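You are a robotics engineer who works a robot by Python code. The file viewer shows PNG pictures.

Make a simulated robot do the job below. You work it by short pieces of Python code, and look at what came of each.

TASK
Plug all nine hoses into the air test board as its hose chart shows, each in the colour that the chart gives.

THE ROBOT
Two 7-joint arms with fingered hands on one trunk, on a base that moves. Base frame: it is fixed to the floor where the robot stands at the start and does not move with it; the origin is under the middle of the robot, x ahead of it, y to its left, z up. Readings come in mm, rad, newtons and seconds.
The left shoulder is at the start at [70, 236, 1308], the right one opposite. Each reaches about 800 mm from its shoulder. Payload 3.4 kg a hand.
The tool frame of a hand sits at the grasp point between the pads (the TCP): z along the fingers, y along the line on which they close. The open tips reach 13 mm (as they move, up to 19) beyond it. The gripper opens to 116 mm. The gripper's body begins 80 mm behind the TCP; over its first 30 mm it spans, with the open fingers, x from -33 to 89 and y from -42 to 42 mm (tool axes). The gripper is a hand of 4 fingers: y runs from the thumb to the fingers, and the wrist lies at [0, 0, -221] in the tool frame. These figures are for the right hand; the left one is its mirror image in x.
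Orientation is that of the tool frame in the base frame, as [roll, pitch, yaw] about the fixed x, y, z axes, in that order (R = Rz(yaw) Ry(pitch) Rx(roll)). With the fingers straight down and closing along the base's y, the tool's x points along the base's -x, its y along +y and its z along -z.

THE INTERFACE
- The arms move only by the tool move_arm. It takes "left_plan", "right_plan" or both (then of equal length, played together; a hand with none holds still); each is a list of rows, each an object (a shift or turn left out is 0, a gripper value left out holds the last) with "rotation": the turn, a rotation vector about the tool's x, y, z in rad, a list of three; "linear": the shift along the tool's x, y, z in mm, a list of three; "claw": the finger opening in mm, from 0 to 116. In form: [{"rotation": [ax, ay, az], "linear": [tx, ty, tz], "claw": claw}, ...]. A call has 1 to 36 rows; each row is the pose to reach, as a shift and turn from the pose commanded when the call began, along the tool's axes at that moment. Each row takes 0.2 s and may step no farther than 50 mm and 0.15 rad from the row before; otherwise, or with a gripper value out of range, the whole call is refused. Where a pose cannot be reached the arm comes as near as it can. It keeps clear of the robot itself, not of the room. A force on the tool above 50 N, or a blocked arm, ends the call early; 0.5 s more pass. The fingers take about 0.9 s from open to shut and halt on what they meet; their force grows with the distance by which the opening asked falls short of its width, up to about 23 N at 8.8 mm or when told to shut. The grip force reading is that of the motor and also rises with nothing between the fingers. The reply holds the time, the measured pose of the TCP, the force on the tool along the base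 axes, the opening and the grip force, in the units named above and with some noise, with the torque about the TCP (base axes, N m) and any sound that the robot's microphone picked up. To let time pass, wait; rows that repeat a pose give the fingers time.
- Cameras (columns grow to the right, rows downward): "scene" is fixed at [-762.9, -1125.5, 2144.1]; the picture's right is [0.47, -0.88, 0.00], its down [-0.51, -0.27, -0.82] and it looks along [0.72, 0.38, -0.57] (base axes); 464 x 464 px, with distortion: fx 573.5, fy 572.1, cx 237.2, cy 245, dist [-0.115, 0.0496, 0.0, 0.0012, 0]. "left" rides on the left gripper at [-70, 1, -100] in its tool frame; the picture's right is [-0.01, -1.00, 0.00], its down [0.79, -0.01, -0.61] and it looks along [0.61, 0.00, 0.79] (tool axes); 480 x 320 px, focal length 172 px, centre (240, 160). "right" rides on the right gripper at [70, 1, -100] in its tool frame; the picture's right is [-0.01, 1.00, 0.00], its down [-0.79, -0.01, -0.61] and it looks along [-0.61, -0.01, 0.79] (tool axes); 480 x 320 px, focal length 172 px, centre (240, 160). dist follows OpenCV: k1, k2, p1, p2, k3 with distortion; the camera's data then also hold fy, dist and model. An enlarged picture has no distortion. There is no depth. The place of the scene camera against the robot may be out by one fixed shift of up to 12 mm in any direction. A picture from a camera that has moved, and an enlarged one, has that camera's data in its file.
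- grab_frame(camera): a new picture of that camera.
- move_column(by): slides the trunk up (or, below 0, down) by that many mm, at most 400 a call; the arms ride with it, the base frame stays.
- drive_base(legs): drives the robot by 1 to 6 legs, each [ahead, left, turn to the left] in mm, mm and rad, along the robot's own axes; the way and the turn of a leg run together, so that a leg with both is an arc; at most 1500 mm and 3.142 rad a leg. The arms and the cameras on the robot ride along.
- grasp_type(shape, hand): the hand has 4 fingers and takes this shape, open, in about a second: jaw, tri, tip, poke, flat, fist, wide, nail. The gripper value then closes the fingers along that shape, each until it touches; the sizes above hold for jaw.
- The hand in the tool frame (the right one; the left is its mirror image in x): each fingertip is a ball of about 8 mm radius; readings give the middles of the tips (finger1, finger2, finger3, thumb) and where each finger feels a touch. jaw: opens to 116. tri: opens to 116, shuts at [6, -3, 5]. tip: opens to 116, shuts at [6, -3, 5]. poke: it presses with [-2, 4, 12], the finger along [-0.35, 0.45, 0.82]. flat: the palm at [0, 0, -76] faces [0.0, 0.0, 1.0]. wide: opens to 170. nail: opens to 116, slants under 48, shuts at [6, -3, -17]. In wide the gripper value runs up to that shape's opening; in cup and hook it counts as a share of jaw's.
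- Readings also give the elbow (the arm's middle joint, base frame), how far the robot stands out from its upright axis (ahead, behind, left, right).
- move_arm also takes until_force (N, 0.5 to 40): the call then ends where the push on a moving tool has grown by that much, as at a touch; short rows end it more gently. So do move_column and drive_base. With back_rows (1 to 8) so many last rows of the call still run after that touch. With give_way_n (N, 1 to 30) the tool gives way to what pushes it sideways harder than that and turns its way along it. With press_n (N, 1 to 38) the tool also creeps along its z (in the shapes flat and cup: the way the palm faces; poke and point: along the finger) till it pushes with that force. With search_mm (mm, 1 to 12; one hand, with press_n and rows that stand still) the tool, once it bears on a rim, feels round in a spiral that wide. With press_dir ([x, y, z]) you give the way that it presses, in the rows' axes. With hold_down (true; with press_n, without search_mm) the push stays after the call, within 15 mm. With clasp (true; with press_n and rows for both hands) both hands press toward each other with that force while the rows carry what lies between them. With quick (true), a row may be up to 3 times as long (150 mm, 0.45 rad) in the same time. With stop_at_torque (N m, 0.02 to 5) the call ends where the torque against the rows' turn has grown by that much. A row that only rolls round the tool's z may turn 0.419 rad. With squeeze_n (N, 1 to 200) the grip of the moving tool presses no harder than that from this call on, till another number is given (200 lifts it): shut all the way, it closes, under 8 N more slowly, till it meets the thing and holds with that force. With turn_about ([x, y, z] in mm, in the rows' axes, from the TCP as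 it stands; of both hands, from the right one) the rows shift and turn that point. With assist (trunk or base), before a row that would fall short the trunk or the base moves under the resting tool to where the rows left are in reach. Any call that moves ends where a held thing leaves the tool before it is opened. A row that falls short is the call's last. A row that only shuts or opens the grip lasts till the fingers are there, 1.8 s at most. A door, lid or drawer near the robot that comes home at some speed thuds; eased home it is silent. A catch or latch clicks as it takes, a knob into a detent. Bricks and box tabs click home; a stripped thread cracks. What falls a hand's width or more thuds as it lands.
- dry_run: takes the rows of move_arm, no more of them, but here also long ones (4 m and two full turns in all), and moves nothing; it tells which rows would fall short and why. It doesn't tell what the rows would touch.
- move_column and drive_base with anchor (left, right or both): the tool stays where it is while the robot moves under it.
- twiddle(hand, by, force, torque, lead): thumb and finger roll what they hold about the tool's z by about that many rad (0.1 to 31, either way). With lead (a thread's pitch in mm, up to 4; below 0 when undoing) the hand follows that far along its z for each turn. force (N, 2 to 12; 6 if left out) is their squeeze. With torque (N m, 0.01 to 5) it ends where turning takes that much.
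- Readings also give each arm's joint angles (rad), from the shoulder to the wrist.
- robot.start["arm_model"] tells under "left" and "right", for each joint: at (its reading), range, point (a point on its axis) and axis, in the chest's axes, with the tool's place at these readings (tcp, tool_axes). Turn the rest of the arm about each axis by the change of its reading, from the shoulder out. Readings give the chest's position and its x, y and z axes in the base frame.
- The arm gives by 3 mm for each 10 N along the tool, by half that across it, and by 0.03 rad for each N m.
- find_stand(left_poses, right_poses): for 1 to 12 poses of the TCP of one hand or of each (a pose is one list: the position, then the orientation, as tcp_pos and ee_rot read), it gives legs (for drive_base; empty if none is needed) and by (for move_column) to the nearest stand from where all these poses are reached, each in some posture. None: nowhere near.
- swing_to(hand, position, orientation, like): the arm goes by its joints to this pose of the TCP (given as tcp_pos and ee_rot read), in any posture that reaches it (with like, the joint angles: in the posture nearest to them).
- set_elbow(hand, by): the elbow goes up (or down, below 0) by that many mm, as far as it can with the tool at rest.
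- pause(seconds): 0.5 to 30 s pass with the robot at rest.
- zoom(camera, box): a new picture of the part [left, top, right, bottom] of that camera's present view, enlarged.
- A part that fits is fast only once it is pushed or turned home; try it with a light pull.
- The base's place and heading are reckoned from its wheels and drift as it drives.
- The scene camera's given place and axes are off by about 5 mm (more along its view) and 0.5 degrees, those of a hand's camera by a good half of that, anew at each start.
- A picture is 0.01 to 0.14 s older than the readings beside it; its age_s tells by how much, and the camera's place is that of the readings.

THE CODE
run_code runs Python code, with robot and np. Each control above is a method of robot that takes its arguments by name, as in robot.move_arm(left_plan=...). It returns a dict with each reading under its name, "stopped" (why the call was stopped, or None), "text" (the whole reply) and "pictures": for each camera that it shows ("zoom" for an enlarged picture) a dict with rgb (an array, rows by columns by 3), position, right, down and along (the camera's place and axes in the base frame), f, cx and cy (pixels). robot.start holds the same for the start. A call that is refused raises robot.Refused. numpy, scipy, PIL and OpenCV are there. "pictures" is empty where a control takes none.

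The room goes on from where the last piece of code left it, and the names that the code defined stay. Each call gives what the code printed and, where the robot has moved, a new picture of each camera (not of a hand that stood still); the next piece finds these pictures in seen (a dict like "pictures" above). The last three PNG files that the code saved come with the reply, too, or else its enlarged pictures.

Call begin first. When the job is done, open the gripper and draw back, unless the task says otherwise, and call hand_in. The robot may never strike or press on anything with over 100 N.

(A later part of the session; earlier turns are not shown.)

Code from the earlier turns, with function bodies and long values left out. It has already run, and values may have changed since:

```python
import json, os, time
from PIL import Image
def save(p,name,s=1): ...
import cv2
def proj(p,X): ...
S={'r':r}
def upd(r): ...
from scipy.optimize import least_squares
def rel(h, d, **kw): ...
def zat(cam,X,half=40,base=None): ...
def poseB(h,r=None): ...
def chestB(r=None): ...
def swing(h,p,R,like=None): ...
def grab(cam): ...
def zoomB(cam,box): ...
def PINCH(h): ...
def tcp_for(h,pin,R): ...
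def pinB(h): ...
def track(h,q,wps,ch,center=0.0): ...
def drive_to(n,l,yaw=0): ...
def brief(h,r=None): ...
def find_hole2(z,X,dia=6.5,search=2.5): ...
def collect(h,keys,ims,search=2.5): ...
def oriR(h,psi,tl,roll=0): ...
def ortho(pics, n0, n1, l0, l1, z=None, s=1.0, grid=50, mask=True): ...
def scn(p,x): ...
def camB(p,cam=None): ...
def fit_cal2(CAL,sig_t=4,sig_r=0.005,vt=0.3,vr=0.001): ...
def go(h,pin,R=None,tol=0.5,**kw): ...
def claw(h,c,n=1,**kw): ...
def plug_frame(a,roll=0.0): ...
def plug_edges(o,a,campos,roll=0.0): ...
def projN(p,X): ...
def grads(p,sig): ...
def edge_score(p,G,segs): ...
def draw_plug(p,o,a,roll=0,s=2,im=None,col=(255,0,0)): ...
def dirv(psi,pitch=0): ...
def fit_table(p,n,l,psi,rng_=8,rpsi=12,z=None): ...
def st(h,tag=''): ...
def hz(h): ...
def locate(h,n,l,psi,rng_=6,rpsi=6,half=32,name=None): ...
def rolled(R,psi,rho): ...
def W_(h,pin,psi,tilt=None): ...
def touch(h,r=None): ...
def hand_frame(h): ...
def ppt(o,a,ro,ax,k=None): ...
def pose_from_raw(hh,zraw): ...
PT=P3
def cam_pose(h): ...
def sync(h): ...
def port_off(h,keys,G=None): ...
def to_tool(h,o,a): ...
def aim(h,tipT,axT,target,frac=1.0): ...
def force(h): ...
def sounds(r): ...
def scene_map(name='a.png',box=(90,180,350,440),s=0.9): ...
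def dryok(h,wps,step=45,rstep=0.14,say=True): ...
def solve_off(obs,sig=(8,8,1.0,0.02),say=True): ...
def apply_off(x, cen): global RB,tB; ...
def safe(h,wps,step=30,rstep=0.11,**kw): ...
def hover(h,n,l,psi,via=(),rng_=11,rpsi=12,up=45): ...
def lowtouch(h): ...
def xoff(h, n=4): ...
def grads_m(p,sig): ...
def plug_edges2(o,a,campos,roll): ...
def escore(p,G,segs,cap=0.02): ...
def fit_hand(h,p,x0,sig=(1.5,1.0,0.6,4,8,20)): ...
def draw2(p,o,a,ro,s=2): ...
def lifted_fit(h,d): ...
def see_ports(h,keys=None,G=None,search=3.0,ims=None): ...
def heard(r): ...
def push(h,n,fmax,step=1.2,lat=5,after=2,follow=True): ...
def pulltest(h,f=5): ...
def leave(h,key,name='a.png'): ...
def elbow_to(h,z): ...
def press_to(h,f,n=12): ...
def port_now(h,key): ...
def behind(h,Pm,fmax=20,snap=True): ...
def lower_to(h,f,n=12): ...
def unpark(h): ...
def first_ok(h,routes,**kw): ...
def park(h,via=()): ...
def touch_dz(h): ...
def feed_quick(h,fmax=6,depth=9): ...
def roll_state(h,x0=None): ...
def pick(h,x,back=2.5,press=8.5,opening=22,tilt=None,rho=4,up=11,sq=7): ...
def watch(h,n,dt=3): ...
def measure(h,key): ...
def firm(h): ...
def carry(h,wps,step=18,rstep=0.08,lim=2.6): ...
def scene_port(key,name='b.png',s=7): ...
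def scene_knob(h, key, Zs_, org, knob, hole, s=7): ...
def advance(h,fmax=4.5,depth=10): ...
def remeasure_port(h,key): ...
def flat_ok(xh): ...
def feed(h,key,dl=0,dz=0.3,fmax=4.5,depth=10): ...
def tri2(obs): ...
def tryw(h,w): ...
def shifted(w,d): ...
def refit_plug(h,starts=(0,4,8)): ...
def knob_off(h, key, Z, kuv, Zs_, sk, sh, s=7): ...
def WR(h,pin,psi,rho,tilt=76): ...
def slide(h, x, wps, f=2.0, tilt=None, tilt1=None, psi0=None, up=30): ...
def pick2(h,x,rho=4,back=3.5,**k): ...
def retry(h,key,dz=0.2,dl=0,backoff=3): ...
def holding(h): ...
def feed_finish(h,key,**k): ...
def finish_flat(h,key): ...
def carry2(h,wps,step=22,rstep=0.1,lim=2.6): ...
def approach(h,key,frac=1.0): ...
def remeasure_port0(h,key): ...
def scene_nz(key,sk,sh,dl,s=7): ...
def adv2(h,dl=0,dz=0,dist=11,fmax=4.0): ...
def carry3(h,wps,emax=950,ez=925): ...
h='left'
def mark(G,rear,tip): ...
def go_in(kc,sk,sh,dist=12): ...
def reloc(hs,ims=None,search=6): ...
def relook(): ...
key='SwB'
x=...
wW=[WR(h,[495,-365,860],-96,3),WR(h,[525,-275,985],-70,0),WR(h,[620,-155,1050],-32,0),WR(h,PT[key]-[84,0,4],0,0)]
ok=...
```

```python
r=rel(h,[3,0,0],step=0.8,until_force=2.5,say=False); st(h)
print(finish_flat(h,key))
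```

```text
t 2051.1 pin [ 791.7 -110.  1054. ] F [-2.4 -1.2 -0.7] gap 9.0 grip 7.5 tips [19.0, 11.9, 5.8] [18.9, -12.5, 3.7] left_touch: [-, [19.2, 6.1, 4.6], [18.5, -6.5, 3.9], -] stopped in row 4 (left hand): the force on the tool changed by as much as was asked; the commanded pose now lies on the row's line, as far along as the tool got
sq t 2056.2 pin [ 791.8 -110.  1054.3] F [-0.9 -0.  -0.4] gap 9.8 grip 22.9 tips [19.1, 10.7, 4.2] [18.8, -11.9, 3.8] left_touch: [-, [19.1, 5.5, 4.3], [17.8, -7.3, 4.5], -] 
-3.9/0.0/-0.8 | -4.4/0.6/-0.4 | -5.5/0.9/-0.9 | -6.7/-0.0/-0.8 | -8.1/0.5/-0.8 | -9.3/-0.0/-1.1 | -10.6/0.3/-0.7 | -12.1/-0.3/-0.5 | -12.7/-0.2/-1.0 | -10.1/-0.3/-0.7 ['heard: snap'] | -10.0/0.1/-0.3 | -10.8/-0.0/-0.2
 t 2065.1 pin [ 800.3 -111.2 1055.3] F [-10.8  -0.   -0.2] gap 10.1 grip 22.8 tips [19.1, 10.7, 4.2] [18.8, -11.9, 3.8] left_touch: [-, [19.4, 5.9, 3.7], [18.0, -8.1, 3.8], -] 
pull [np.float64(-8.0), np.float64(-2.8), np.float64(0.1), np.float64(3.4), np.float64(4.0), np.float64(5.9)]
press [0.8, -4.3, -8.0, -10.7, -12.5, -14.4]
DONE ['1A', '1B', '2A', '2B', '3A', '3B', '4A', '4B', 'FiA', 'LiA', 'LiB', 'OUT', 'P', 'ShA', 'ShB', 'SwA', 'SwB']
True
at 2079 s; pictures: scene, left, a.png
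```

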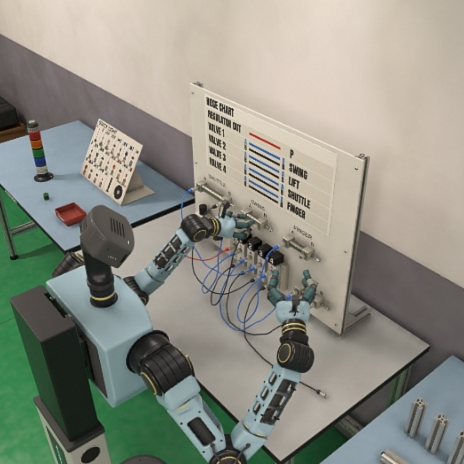

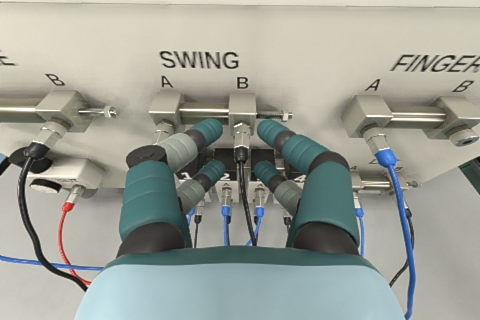

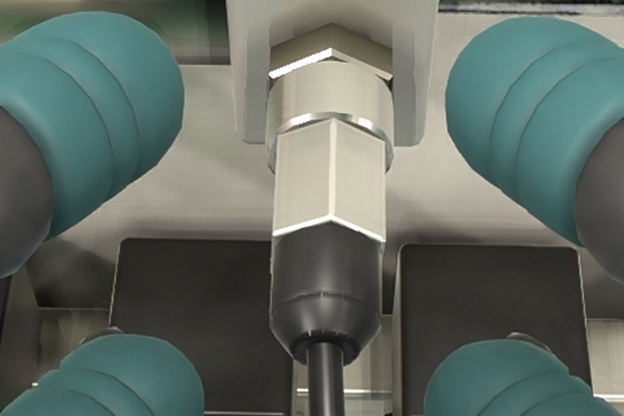

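```python
safe(h,[W_(h,[735,-112,1095],-4,74),W_(h,[625,-180,1085],-14,80)],claw=116,hold=1)
drive_to(112,-460); x_=reloc([h]); print(chestB()[0])
key='FiB'
safe(h,[W_(h,[590,-470,1000],-45,74)],claw=40,hold=1); elbow_to(h,915)
x=hover(h,654,-617,-77,via=[W_(h,[620,-570,900],-68)],rng_=14,rpsi=12); brief(h)
wB_=[WR(h,[645,-600,860],-75,3),WR(h,[630,-500,975],-58,0),WR(h,[660,-395,1045],-28,0),WR(h,PT[key]-[84,0,4],0,0)]
print(dryok(h,[W_(h,[x[0],x[1],786],x[2])]+wB_+[W_(h,PT[key]-[10,0,0],0,62)]), pinB('right'))
```

```text
left t 2081.0 stop None pin [ 623.7 -178.9 1084.9] z [ 0.96 -0.24 -0.17] F [-0.1 -0.4  0.2] gap 115.8 grip 0.0 q [ 0.24  0.23 -0.29  2.49  0.06 -1.25  1.83] el [265. -17. 894.]
chest [ 110.99 -463.78 1148.9 ] yaw -0.43101706737900053 None
ports ['FiB'] off [-0.81 -4.6  -0.01] yaw mrad 0.0 sd [2.   0.33 0.97] 20.0 max px 0.0
[ 111.72 -459.   1149.4 ]
left t 2085.5 stop None pin [ 589.1 -469.2  999.1] z [ 0.68 -0.68 -0.28] F [-0.6 -0.4  0.3] gap 39.0 grip 0.0 q [ 0.21  0.31 -0.49  2.33  0.47 -1.01  1.6 ] el [ 262. -152.  894.]
left t 2086.3 stop None pin [ 589.3 -469.   999. ] z [ 0.68 -0.68 -0.27] F [ 0.1 -0.4  0.7] gap 38.7 grip 0.1 q [ 0.3   0.46 -0.58  2.33  0.46 -0.95  1.77] el [ 281. -118.  916.]
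left t 2088.7 stop None pin [ 650.6 -603.9  830.3] z [ 0.22 -0.94 -0.24] F [ 0.4 -0.1  0.4] gap 29.7 grip 0.1 q [ 0.65  0.14 -0.88  1.17  1.78 -0.65  0.26] el [ 361. -207.  938.]
plug [ 653.56 -618.31  -79.58] score 0.316
left t 2089.2 stop None pin [ 650.6 -603.9  830.4] z [ 0.22 -0.94 -0.24] F [0.2 0.  0.1] gap 29.7 grip 0.1 q [ 0.65  0.14 -0.88  1.17  1.78 -0.65  0.26] el [ 361. -207.  938.]
True [ 582.85 -684.3  1198.9 ]
at 2089 s; pictures: scene, right, left, a.png
```

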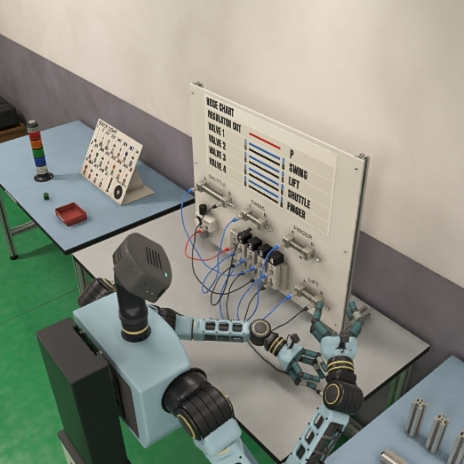

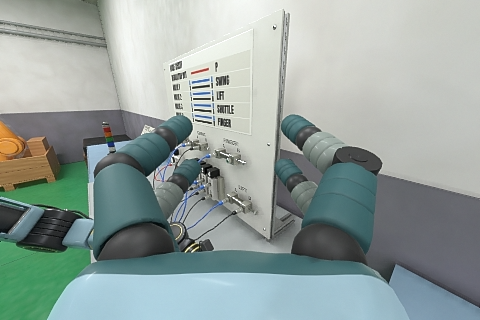

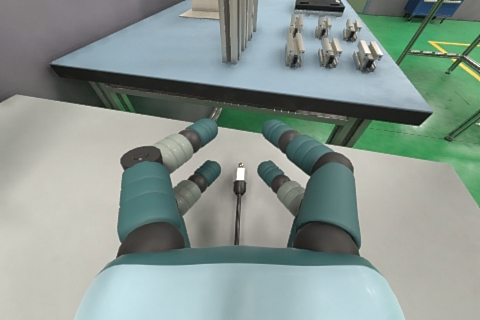

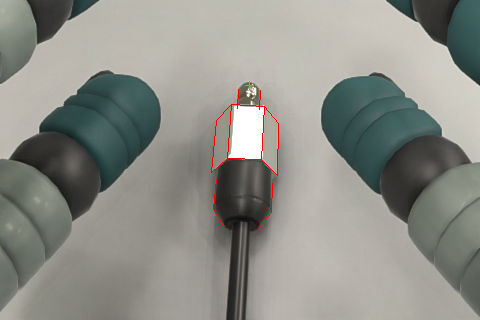

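```python
elbow_to(h,915)
xh=pick2(h,x,rho=4,back=4); print(xh,flat_ok(xh))
if flat_ok(xh):
    os.replace('a.png','b.png')
    wB_=[WR(h,[635,-595,850],-80,3),WR(h,[615,-555,940],-76,0),WR(h,[620,-480,1010],-54,0),WR(h,[660,-395,1045],-26,0),WR(h,PT[key]-[84,0,4],0,0)]
    ok=carry3(h,wB_,emax=938,ez=912); print(ok)
    if ok: print(measure(h,key))
```

```text
left t 2090.1 stop None pin [ 651.1 -603.8  830.8] z [ 0.22 -0.94 -0.25] F [ 0.4 -0.5  0.2] gap 29.7 grip 0.1 q [ 0.52 -0.   -0.6   1.16  1.48 -0.83  0.28] el [ 334. -241.  923.]
refit [ 653.78 -618.66  -79.15] 0.315
down t 2098.6 pin [ 652.5 -612.2  787.7] F [-1.4  0.4  9. ] gap 22.4 grip 0.1 tips [18.4, 16.8, 4.1] [17.5, -18.8, 4.9] left_touch: [-, -, [24.4, -20.6, 13.3], -] 
closed t 2100.0 pin [ 651.1 -614.4  787.1] F [-2.7  0.3  8.9] gap 11.2 grip 5.5 tips [18.8, 12.1, 2.8] [19.0, -16.0, 4.5] left_touch: [-, [20.7, 5.9, 4.8], [22.0, -13.9, 9.4], -] 
offset -0.01249999999999929
 t 2105.0 pin [ 653.8 -612.1  792.9] F [-0.2 -0.  -0.4] gap 6.9 grip 7.0 tips [19.3, 12.4, 5.0] [19.0, -13.4, 5.0] left_touch: [-, [20.3, 8.0, 4.6], [18.2, -6.8, 4.9], -] 
   in hand [  2.83   0.95   0.58   0.32  -1.32 -15.33]
 t 2108.0 pin [ 653.8 -612.1  792.9] F [-0.2 -0.  -0.2] gap 7.0 grip 6.1 tips [19.3, 12.4, 5.0] [19.0, -13.4, 5.0] left_touch: [-, [19.8, 8.1, 4.9], [18.3, -7.2, 4.8], -] 
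   in hand [ 2.85  1.36  0.77 -1.29 -2.19 33.39]
[ 2.85  1.36  0.77 -1.29 -2.19 33.39] True
  t 2109.1 at [ 634. -596.  850.] F [ 0.4  0.2 -0.2] dz 0.2 xh [  2.87   1.41   0.84  -1.07  -1.15 -25.74] 0.62 [] 
  t 2110.7 at [ 616. -556.  939.] F [0.4 0.5 0.2] dz 0.0 xh [  2.84   1.23   0.78  -0.79   0.23 -26.99] 0.68 [] 
  t 2112.3 at [ 620. -479. 1013.] F [-0.6  0.3 -0.7] dz 0.6 xh [  2.95   1.04   0.74  -0.66   1.31 -25.99] 0.65 [] 
  t 2113.8 at [ 660. -395. 1046.] F [-0.4  0.2 -0.7] dz 0.8 xh [  2.99   0.95   0.79  -0.68   2.65 -27.33] 0.58 [] 
  t 2115.7 at [ 734. -335. 1047.] F [-0.5 -0.3 -0.8] dz -0.1 xh [  3.02   0.76   0.84  -0.17   5.21 -26.65] 0.52 [] 
left t 2115.7 stop None pin [ 734.2 -334.8 1047.5] z [ 0.97 -0.   -0.24] F [-0.5 -0.3 -0.8] gap 7.0 grip 7.0 q [ 0.44  0.   -0.36  2.03 -0.3  -1.19  1.92] el [ 320. -229.  913.]
True
 t 2116.2 pin [ 734.6 -336.1 1049. ] F [-0.   0.3 -0.6] gap 7.0 grip 6.4 tips [18.8, 12.9, 4.3] [18.8, -12.3, 5.1] left_touch: [-, [19.7, 7.0, 4.4], [18.0, -6.9, 4.1], -] 
ports ['FiB'] off [-2.46  1.32 -0.39] yaw mrad 0.0 sd [1.43 0.19 0.93] 5.0 max px 0.1
in hand [ 3.27  0.71  0.78  0.05  0.49 32.24] 0.512
tip-port [-52.94  -1.07  -6.46] axis [ 1.   -0.    0.01]
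0.5124342262048004
at 2116 s; pictures: scene, left, b.png, c.png, a.png
```

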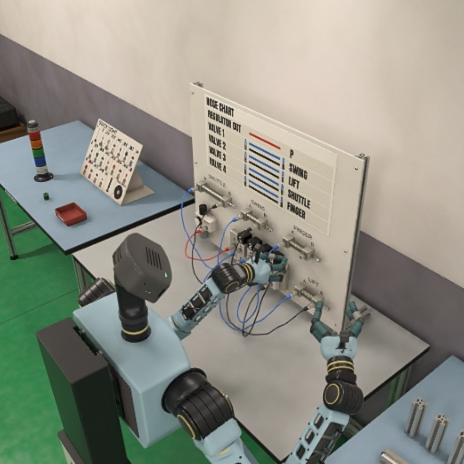

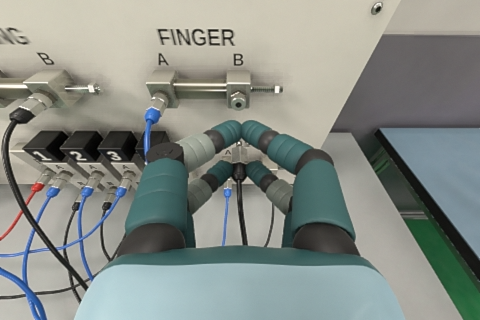

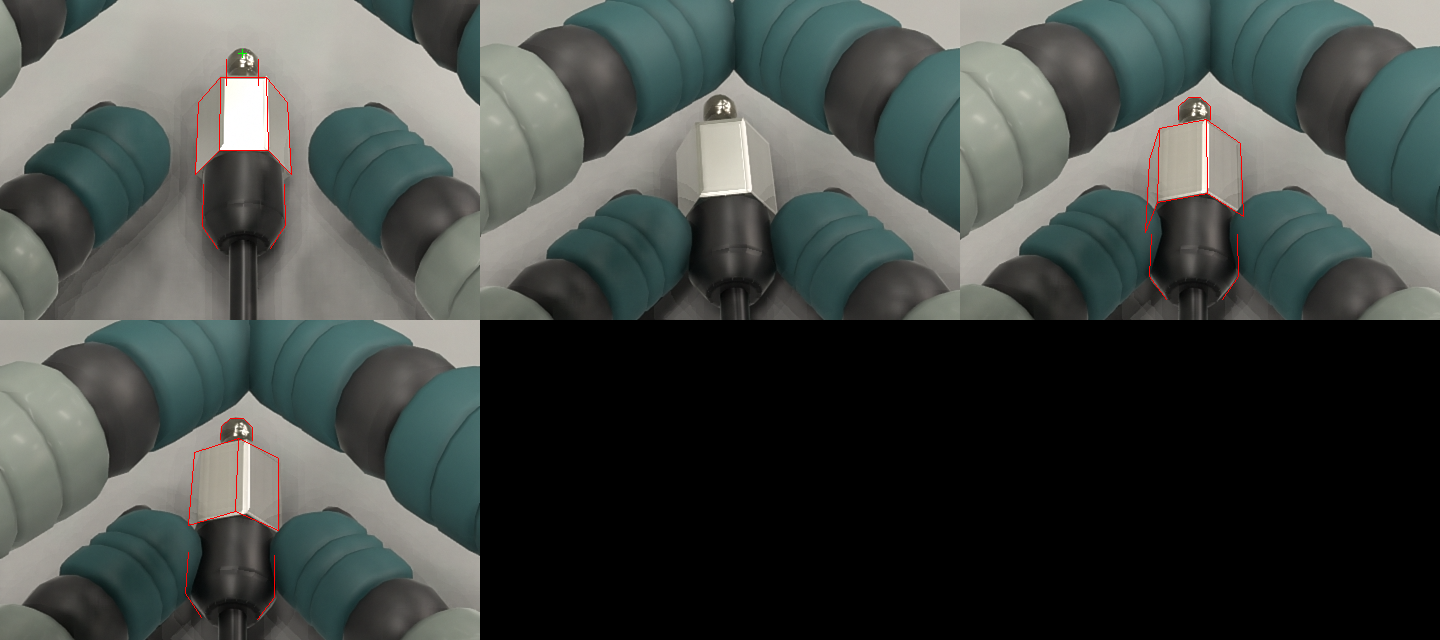

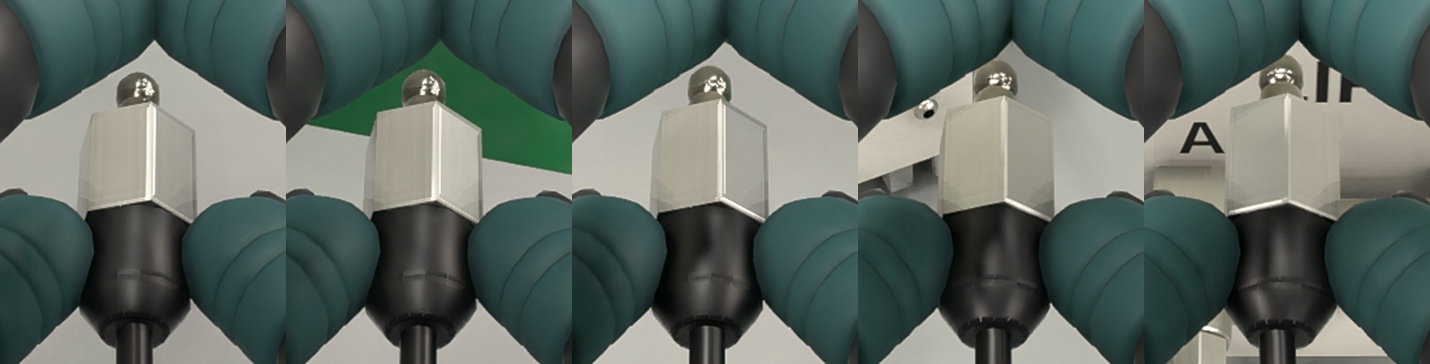

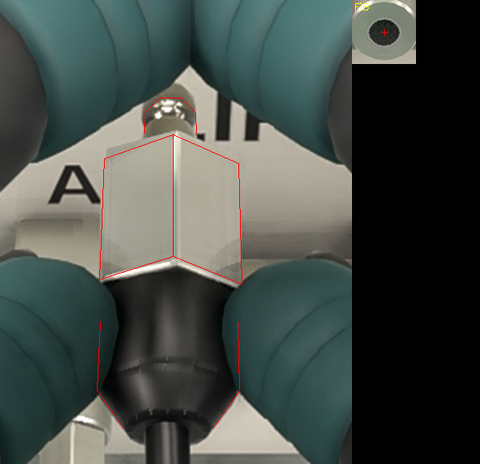

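```python
S['xh2']=np.array([3.0,0.75,0.9,-0.2,5.2,-27.]); save(refit_plug(h,(0,2)),'c.png',1.5)
e=approach(h,key)
```

```text
refit [  2.92   0.74   0.93   0.16   5.32 -26.86] 0.519 0.522
 t 2118.3 pin [ 784.6 -332.  1055.4] F [ 0.1 -0.1 -0.3] gap 7.0 grip 6.9 tips [18.8, 12.9, 4.3] [18.8, -12.3, 5.1] left_touch: [-, [18.6, 7.6, 5.0], [18.2, -6.8, 3.9], -] 
refit [ 2.77  0.75  0.67 -0.27  1.7  33.31] 0.52 0.531
stand-off [-2.97  1.77 -0.73]
hole px 247.3373374543834 81.18210085230112 tilt 70.74711673451768
at 2118 s; pictures: scene, left, c.png, a.png, b.png
```

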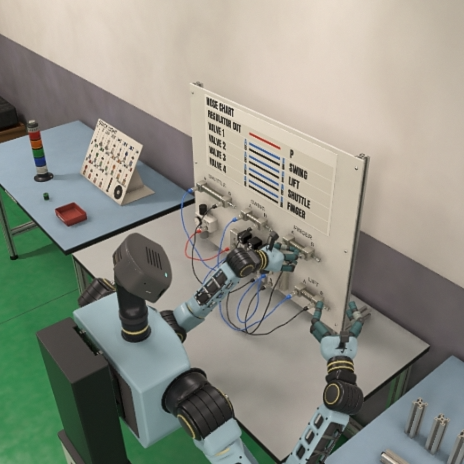

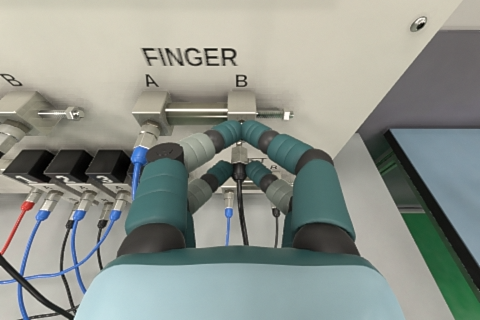

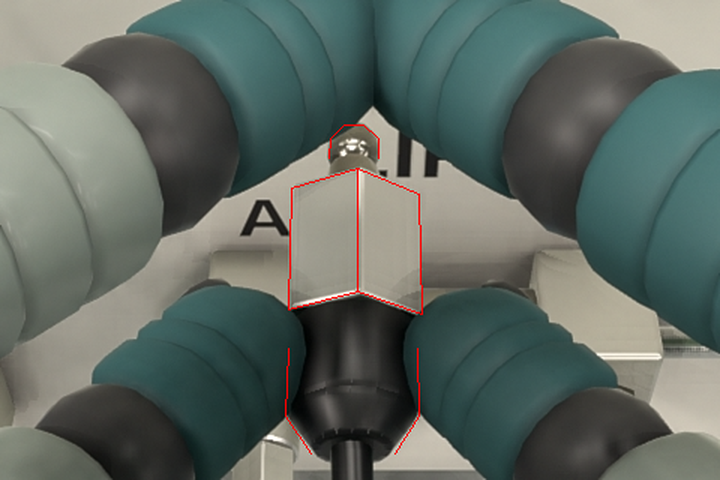

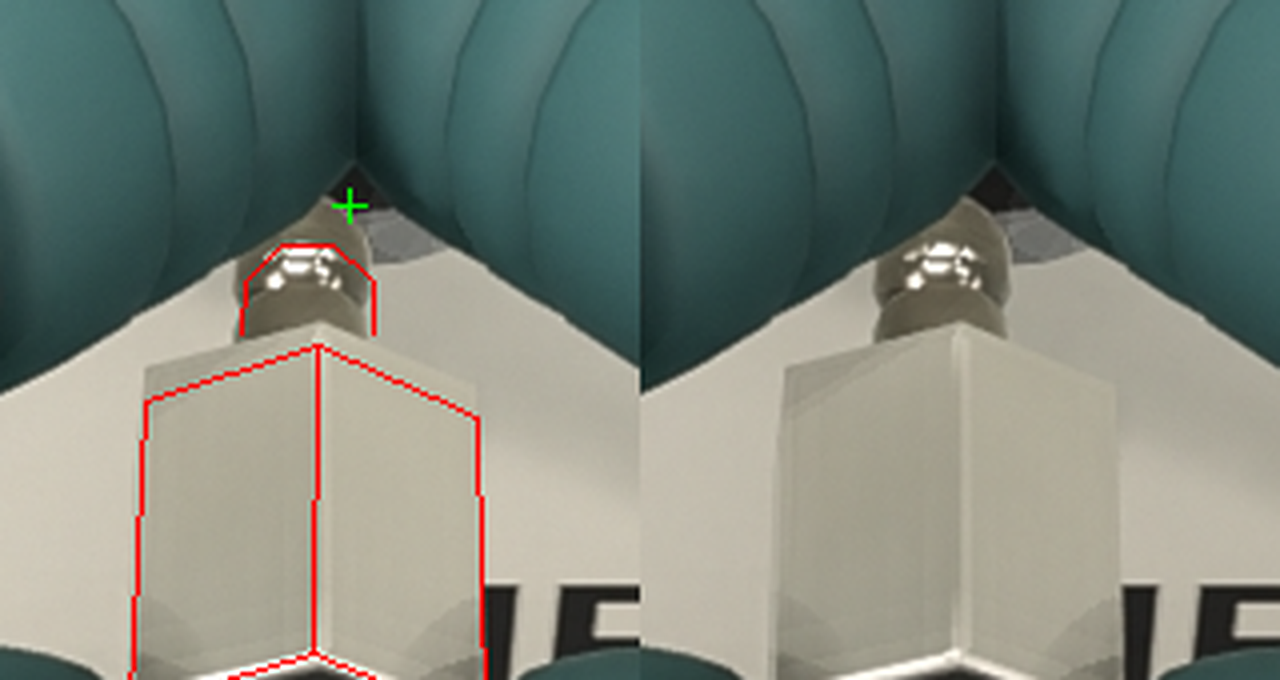

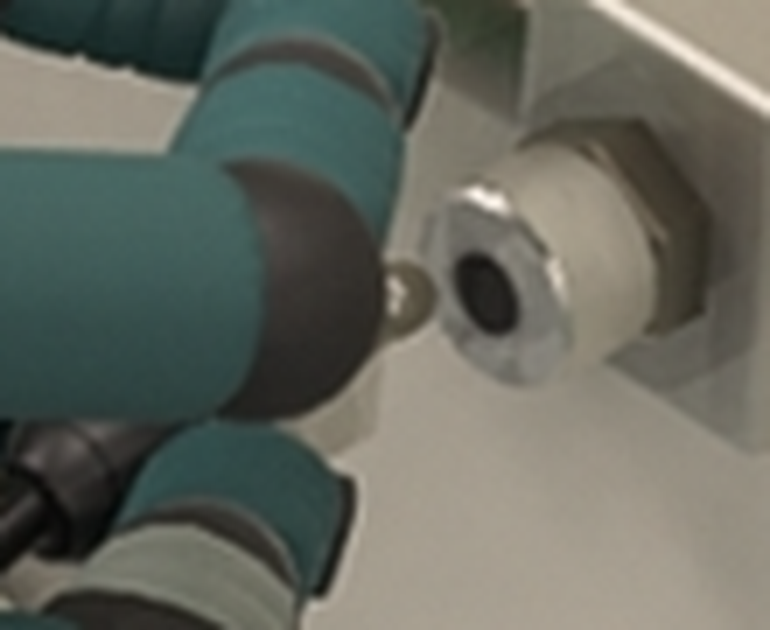

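```python
Z=S['Zn']; r_=least_squares(lambda t: projN(Z,S['P']+[t[0],t[1],0])-np.array([248.7,70.]),[0.,0.]); print(r_.x); S['P']=S['P']+[r_.x[0],r_.x[1],0]
kc,sk,sh=(942,263),(404,297),(486,292)
d=knob_off(h,key,S['Zn'],((kc[0]-640)/4+160,kc[1]/4+30),S['Zs'],sk,sh); nz=scene_nz(key,sk,sh,d[1])
S['xh2']=np.array([3.0,0.75,0.9,-0.2,6.5,-27.])
rel(h,[0.5,-d[1],-(d[2]+nz[1])/2],hold=2,say=False); relook()
```

```text
[ 2.63 -0.25]
knob - hole [-6.78  2.32  1.22] res [ 0.07 -0.47 -0.34  0.37]
scene only: knob-hole n,z [-6.6   1.31]
refit [  3.33   0.8    0.96   0.1    5.01 -26.76] 0.506 0.512
stand-off [-5.44 -0.51 -0.09]
at 2120 s; pictures: scene, a.png, b.png
```

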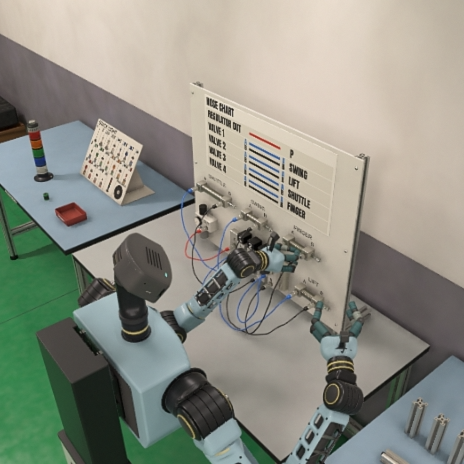

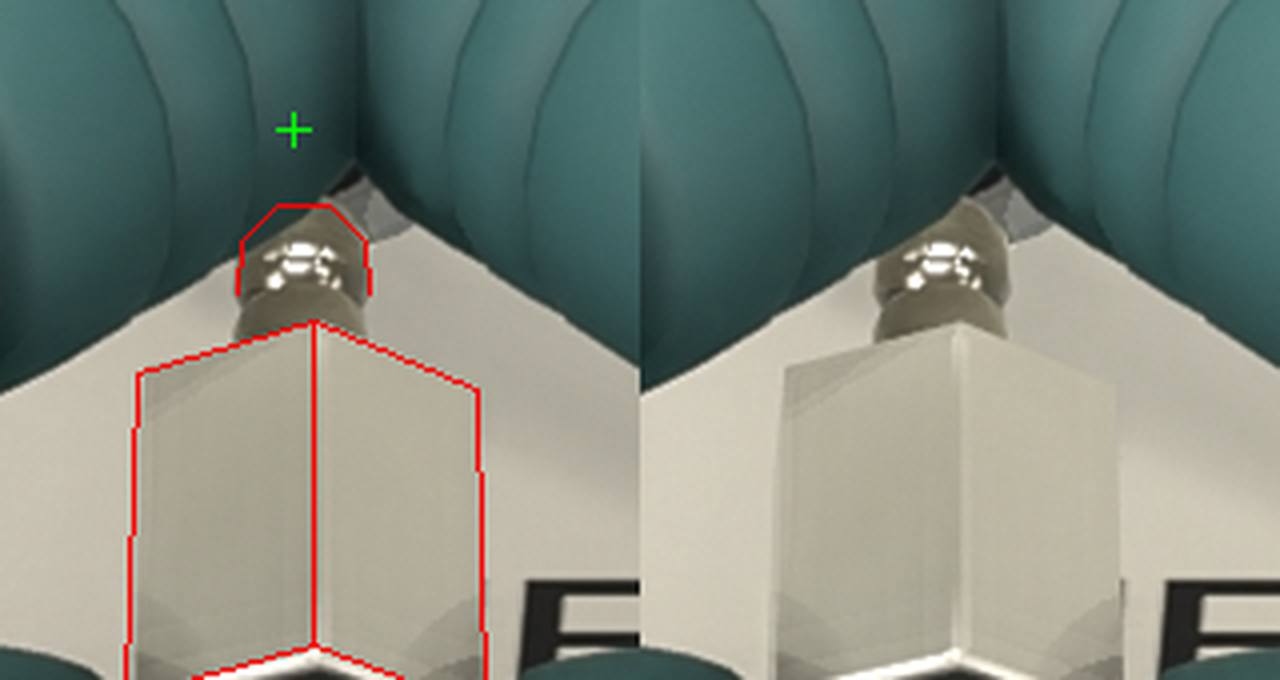

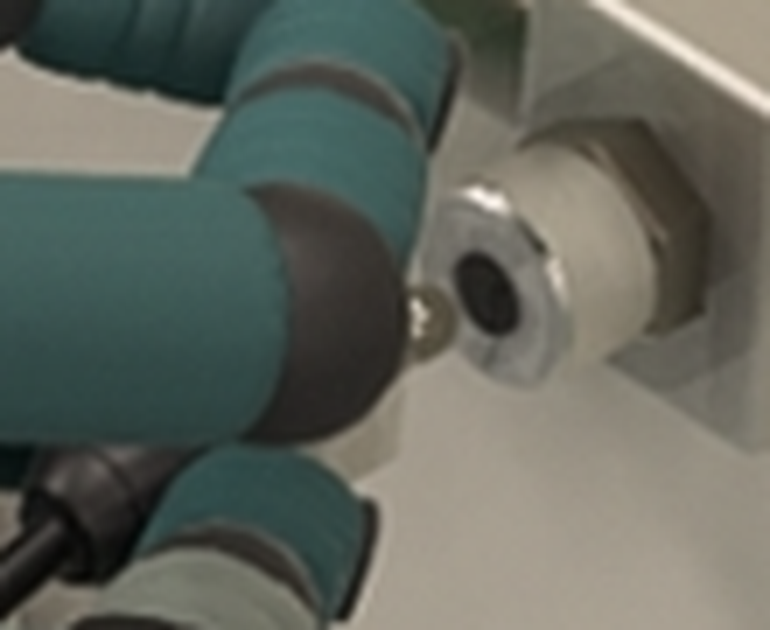

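```python
dd=go_in((942,262),(425,321),(486,292),dist=12)
```

```text
knob - hole [-7.52 -0.49  0.61] res [ 0.18 -1.2  -0.9   0.96]
scene only: knob-hole n,z [-7.07  0.85]
moved 10.1 tip [ 4.71 -0.21 -0.98] [] [] stopped in row 15 (left hand): the force on the tool changed by as much as was asked; the commanded pose now lies on the row's line, as far along as the tool got
 t 2123.6 pin [ 794.3 -334.4 1053.2] F [-1.2  0.4 -0.2] gap 7.4 grip 6.6 tips [18.8, 12.9, 4.3] [19.6, -11.9, 4.5] left_touch: [-, [18.8, 7.1, 5.5], [17.9, -7.4, 4.0], -]
at 2124 s; pictures: scene, left, a.png, b.png
```

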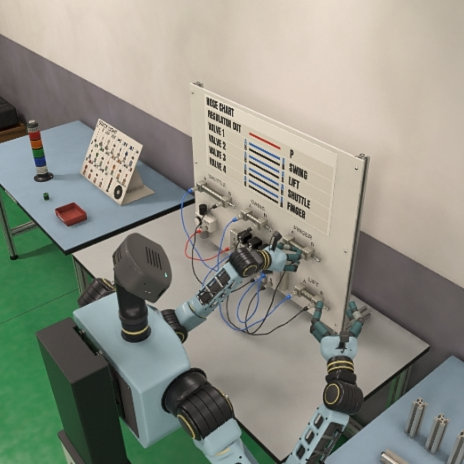

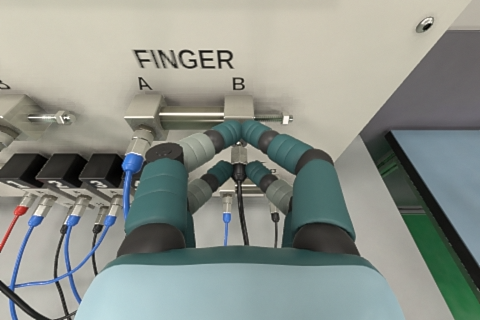

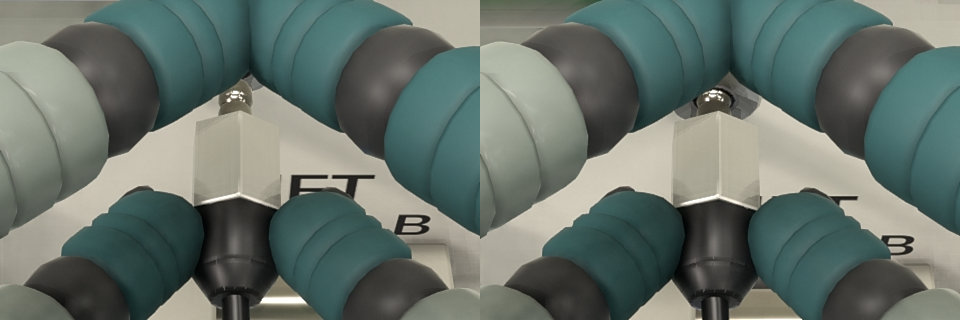

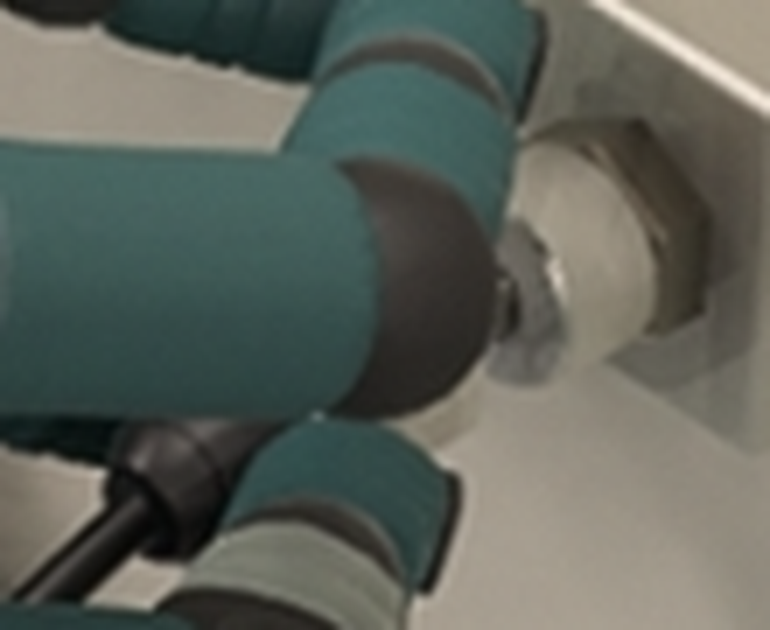

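```python
r=rel(h,[3,0,0.8],step=0.8,until_force=2.5,say=False); st(h)
print(finish_flat(h,key))
```

```text
t 2125.0 pin [ 793.2 -335.6 1054.2] F [-1.9 -0.8 -0.6] gap 7.4 grip 7.2 tips [18.8, 12.9, 4.3] [19.6, -11.9, 4.5] left_touch: [-, [18.4, 7.2, 5.4], [17.6, -6.3, 4.0], -] stopped in row 4 (left hand): the force on the tool changed by as much as was asked; the commanded pose now lies on the row's line, as far along as the tool got
sq t 2130.1 pin [ 793.5 -335.6 1054.1] F [-0.9  0.3 -0.3] gap 7.7 grip 23.5 tips [18.2, 11.5, 4.3] [18.5, -12.0, 4.0] left_touch: [-, [18.9, 7.3, 4.4], [17.6, -7.8, 4.6], -] 
-2.4/-0.5/-0.5 | -4.5/-0.2/-0.5 | -5.7/-0.3/-0.2 | -7.5/-0.1/-0.5 | -9.2/-0.1/-0.7 | -10.4/0.2/-0.7 | -11.8/0.4/0.0 | -12.9/0.4/-0.1 | -10.7/0.7/-0.4 ['heard: snap'] | -12.1/0.1/-0.1 | -13.6/0.3/-0.1
 t 2137.9 pin [ 801.4 -334.3 1057.2] F [-13.6   0.3  -0.1] gap 8.0 grip 23.0 tips [18.2, 11.5, 4.3] [18.5, -12.0, 4.0] left_touch: [-, [19.2, 6.2, 4.4], [18.1, -6.6, 4.8], -] 
pull [np.float64(-10.3), np.float64(-4.4), np.float64(1.0), np.float64(3.4), np.float64(5.3)]
press [-0.4, -4.2, -9.5, -13.1]
DONE ['1A', '1B', '2A', '2B', '3A', '3B', '4A', '4B', 'FiA', 'FiB', 'LiA', 'LiB', 'OUT', 'P', 'ShA', 'ShB', 'SwA', 'SwB']
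True
at 2149 s; pictures: scene, left, a.png
```

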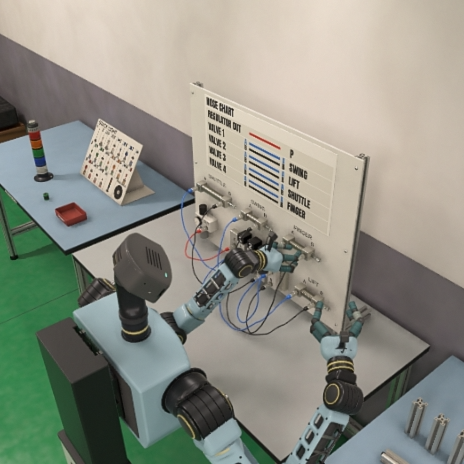

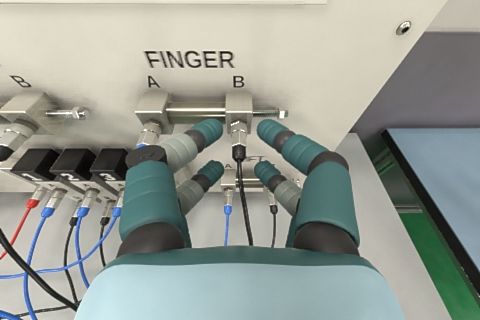

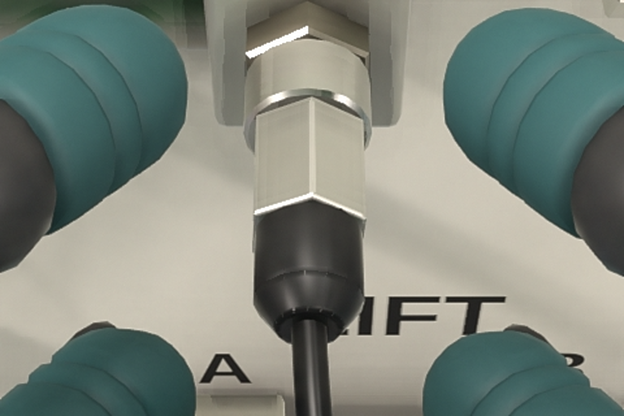

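```python
safe(h,[W_(h,[735,-338,1095],-4,74),W_(h,[620,-380,1100],-14,82)],claw=116,hold=1)
drive_to(-20,-200)
upd(robot.pause(seconds=1)); G=grab('left'); save(G,'c.png',2.5)
save(zoomB('scene',(165,165,345,345)),'a.png',2.4)
save(zoomB('scene',(195,85,345,235)),'b.png',2)
```

```text
left t 2151.1 stop None pin [ 617.9 -381.3 1102.1] z [ 0.96 -0.23 -0.14] F [-0.6 -0.6 -0.2] gap 115.8 grip 0.0 q [ 0.27  0.02 -0.46  2.48 -0.19 -1.31  1.78] el [ 280. -229.  894.]
chest [ -22.84 -196.01 1149.9 ] yaw -0.46706654574656375 None
at 2154 s; pictures: scene, right, left, c.png, a.png, b.png
```

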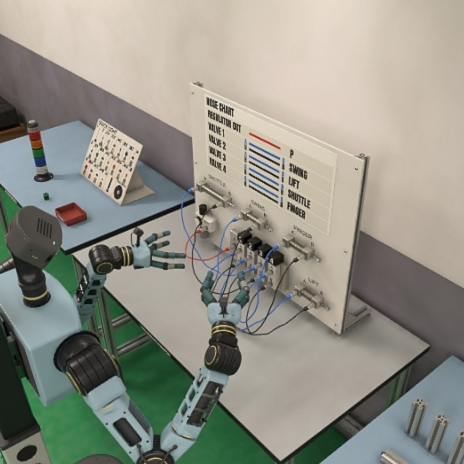

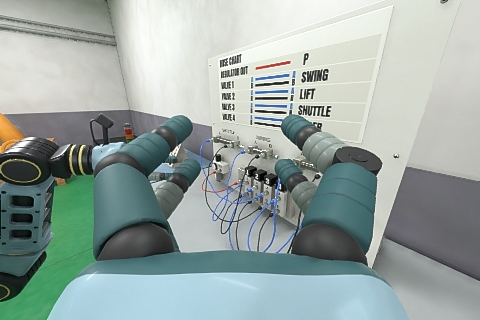

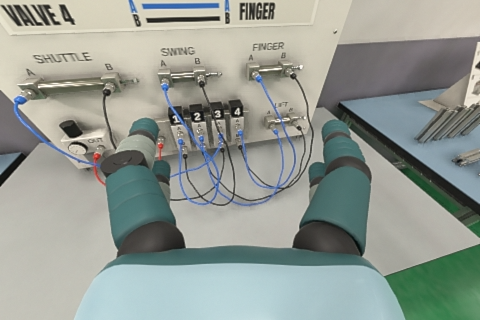

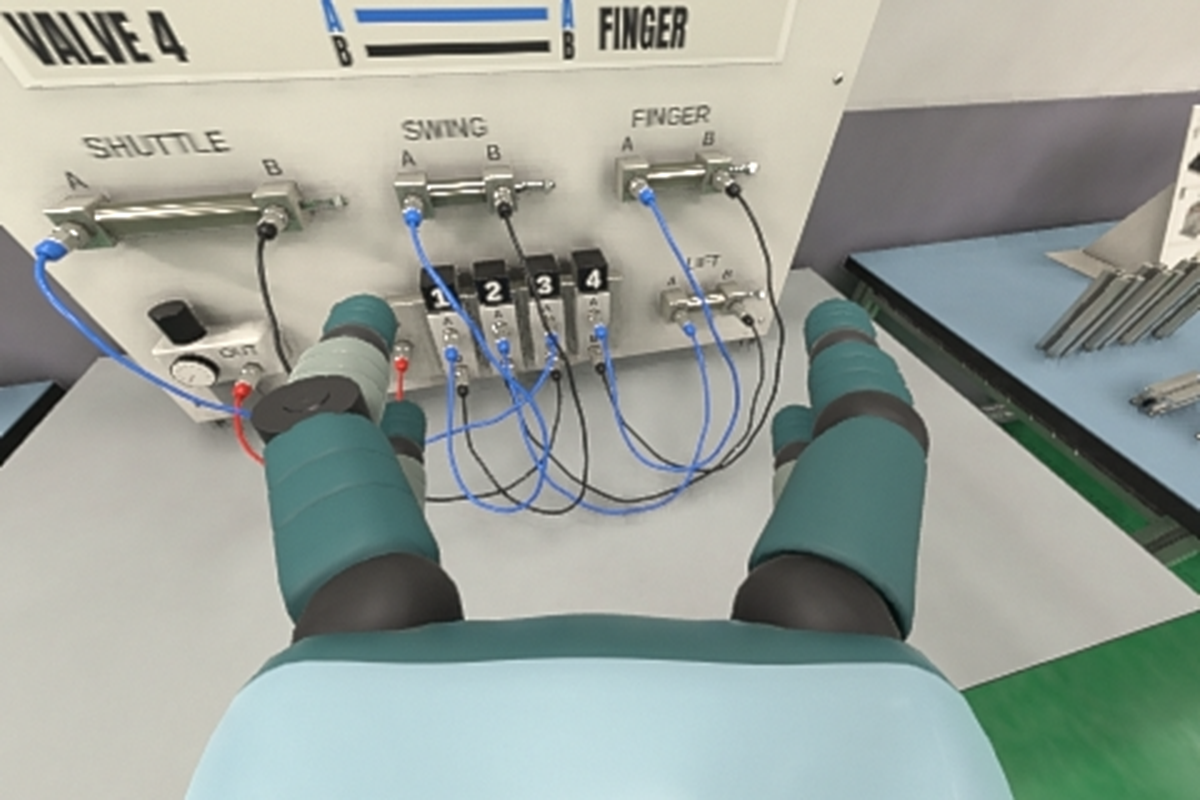

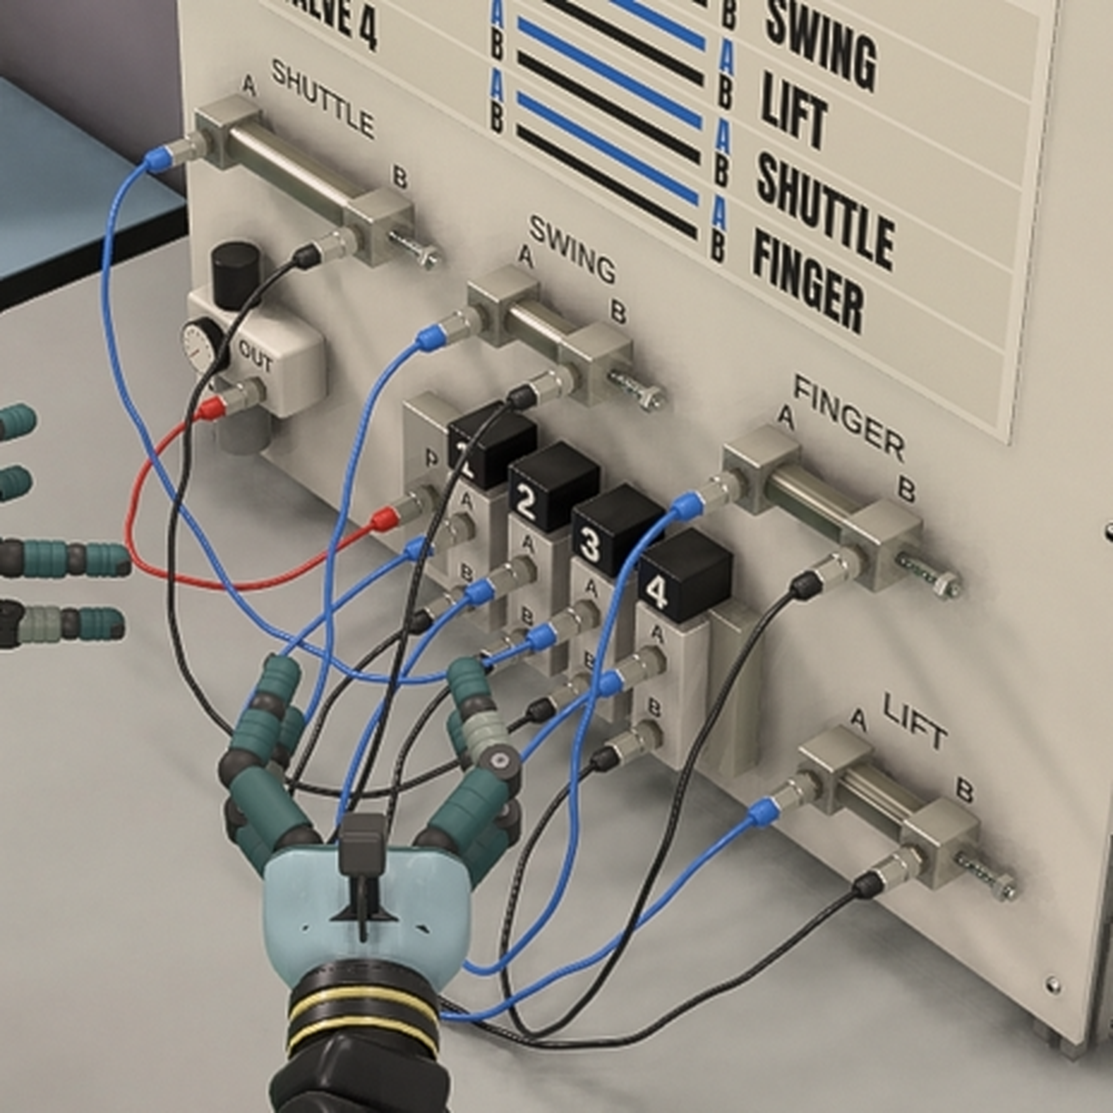

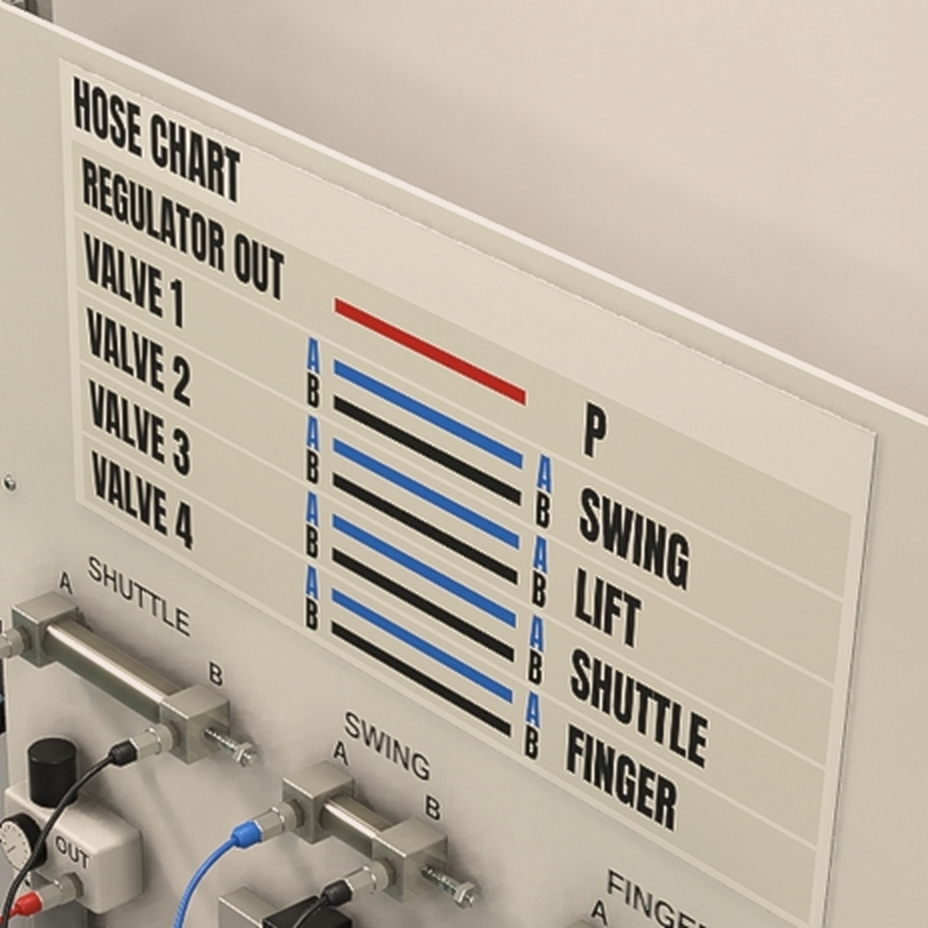

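```python
claw('right',116); upd(robot.drive_base(legs=[[-150,60,0]])); print(S['r']['stopped'],chestB()[0]); upd(robot.pause(seconds=8)); print(heard(S['r']))
ims=[]
for k in ['OUT','P','1A','2A','3A','4A','ShA','ShB','1B','2B','3B','4B','SwA','SwB','FiA','FiB','LiA','LiB']:
    Zs_=zat('scene',PT[k],39); u,v=proj(Zs_,PT[k]); u,v=int(u),int(v)
    im=np.array(Image.fromarray(Zs_['rgb'][v-30:v+42,u-48:u+24]).resize((240,240),Image.LANCZOS)); cv2.putText(im,k,(4,18),0,0.6,(255,255,0),2); ims.append(im)
save(np.vstack([np.hstack(ims[i:i+6]) for i in (0,6,12)]),'a.png')
save(zoomB('scene',(165,170,340,345)),'b.png',2.4)
print(S['r']['left_finger_gap'],S['r']['right_finger_gap'],pinB('left'),pinB('right'))
```

```text
None [-172.69 -135.35 1147.4 ]
[]
115.8 115.4 [ 332.06  -60.73 1102.46] [ 296.1  -362.63 1200.12]
at 2165 s; pictures: scene, right, left, a.png, b.png
```

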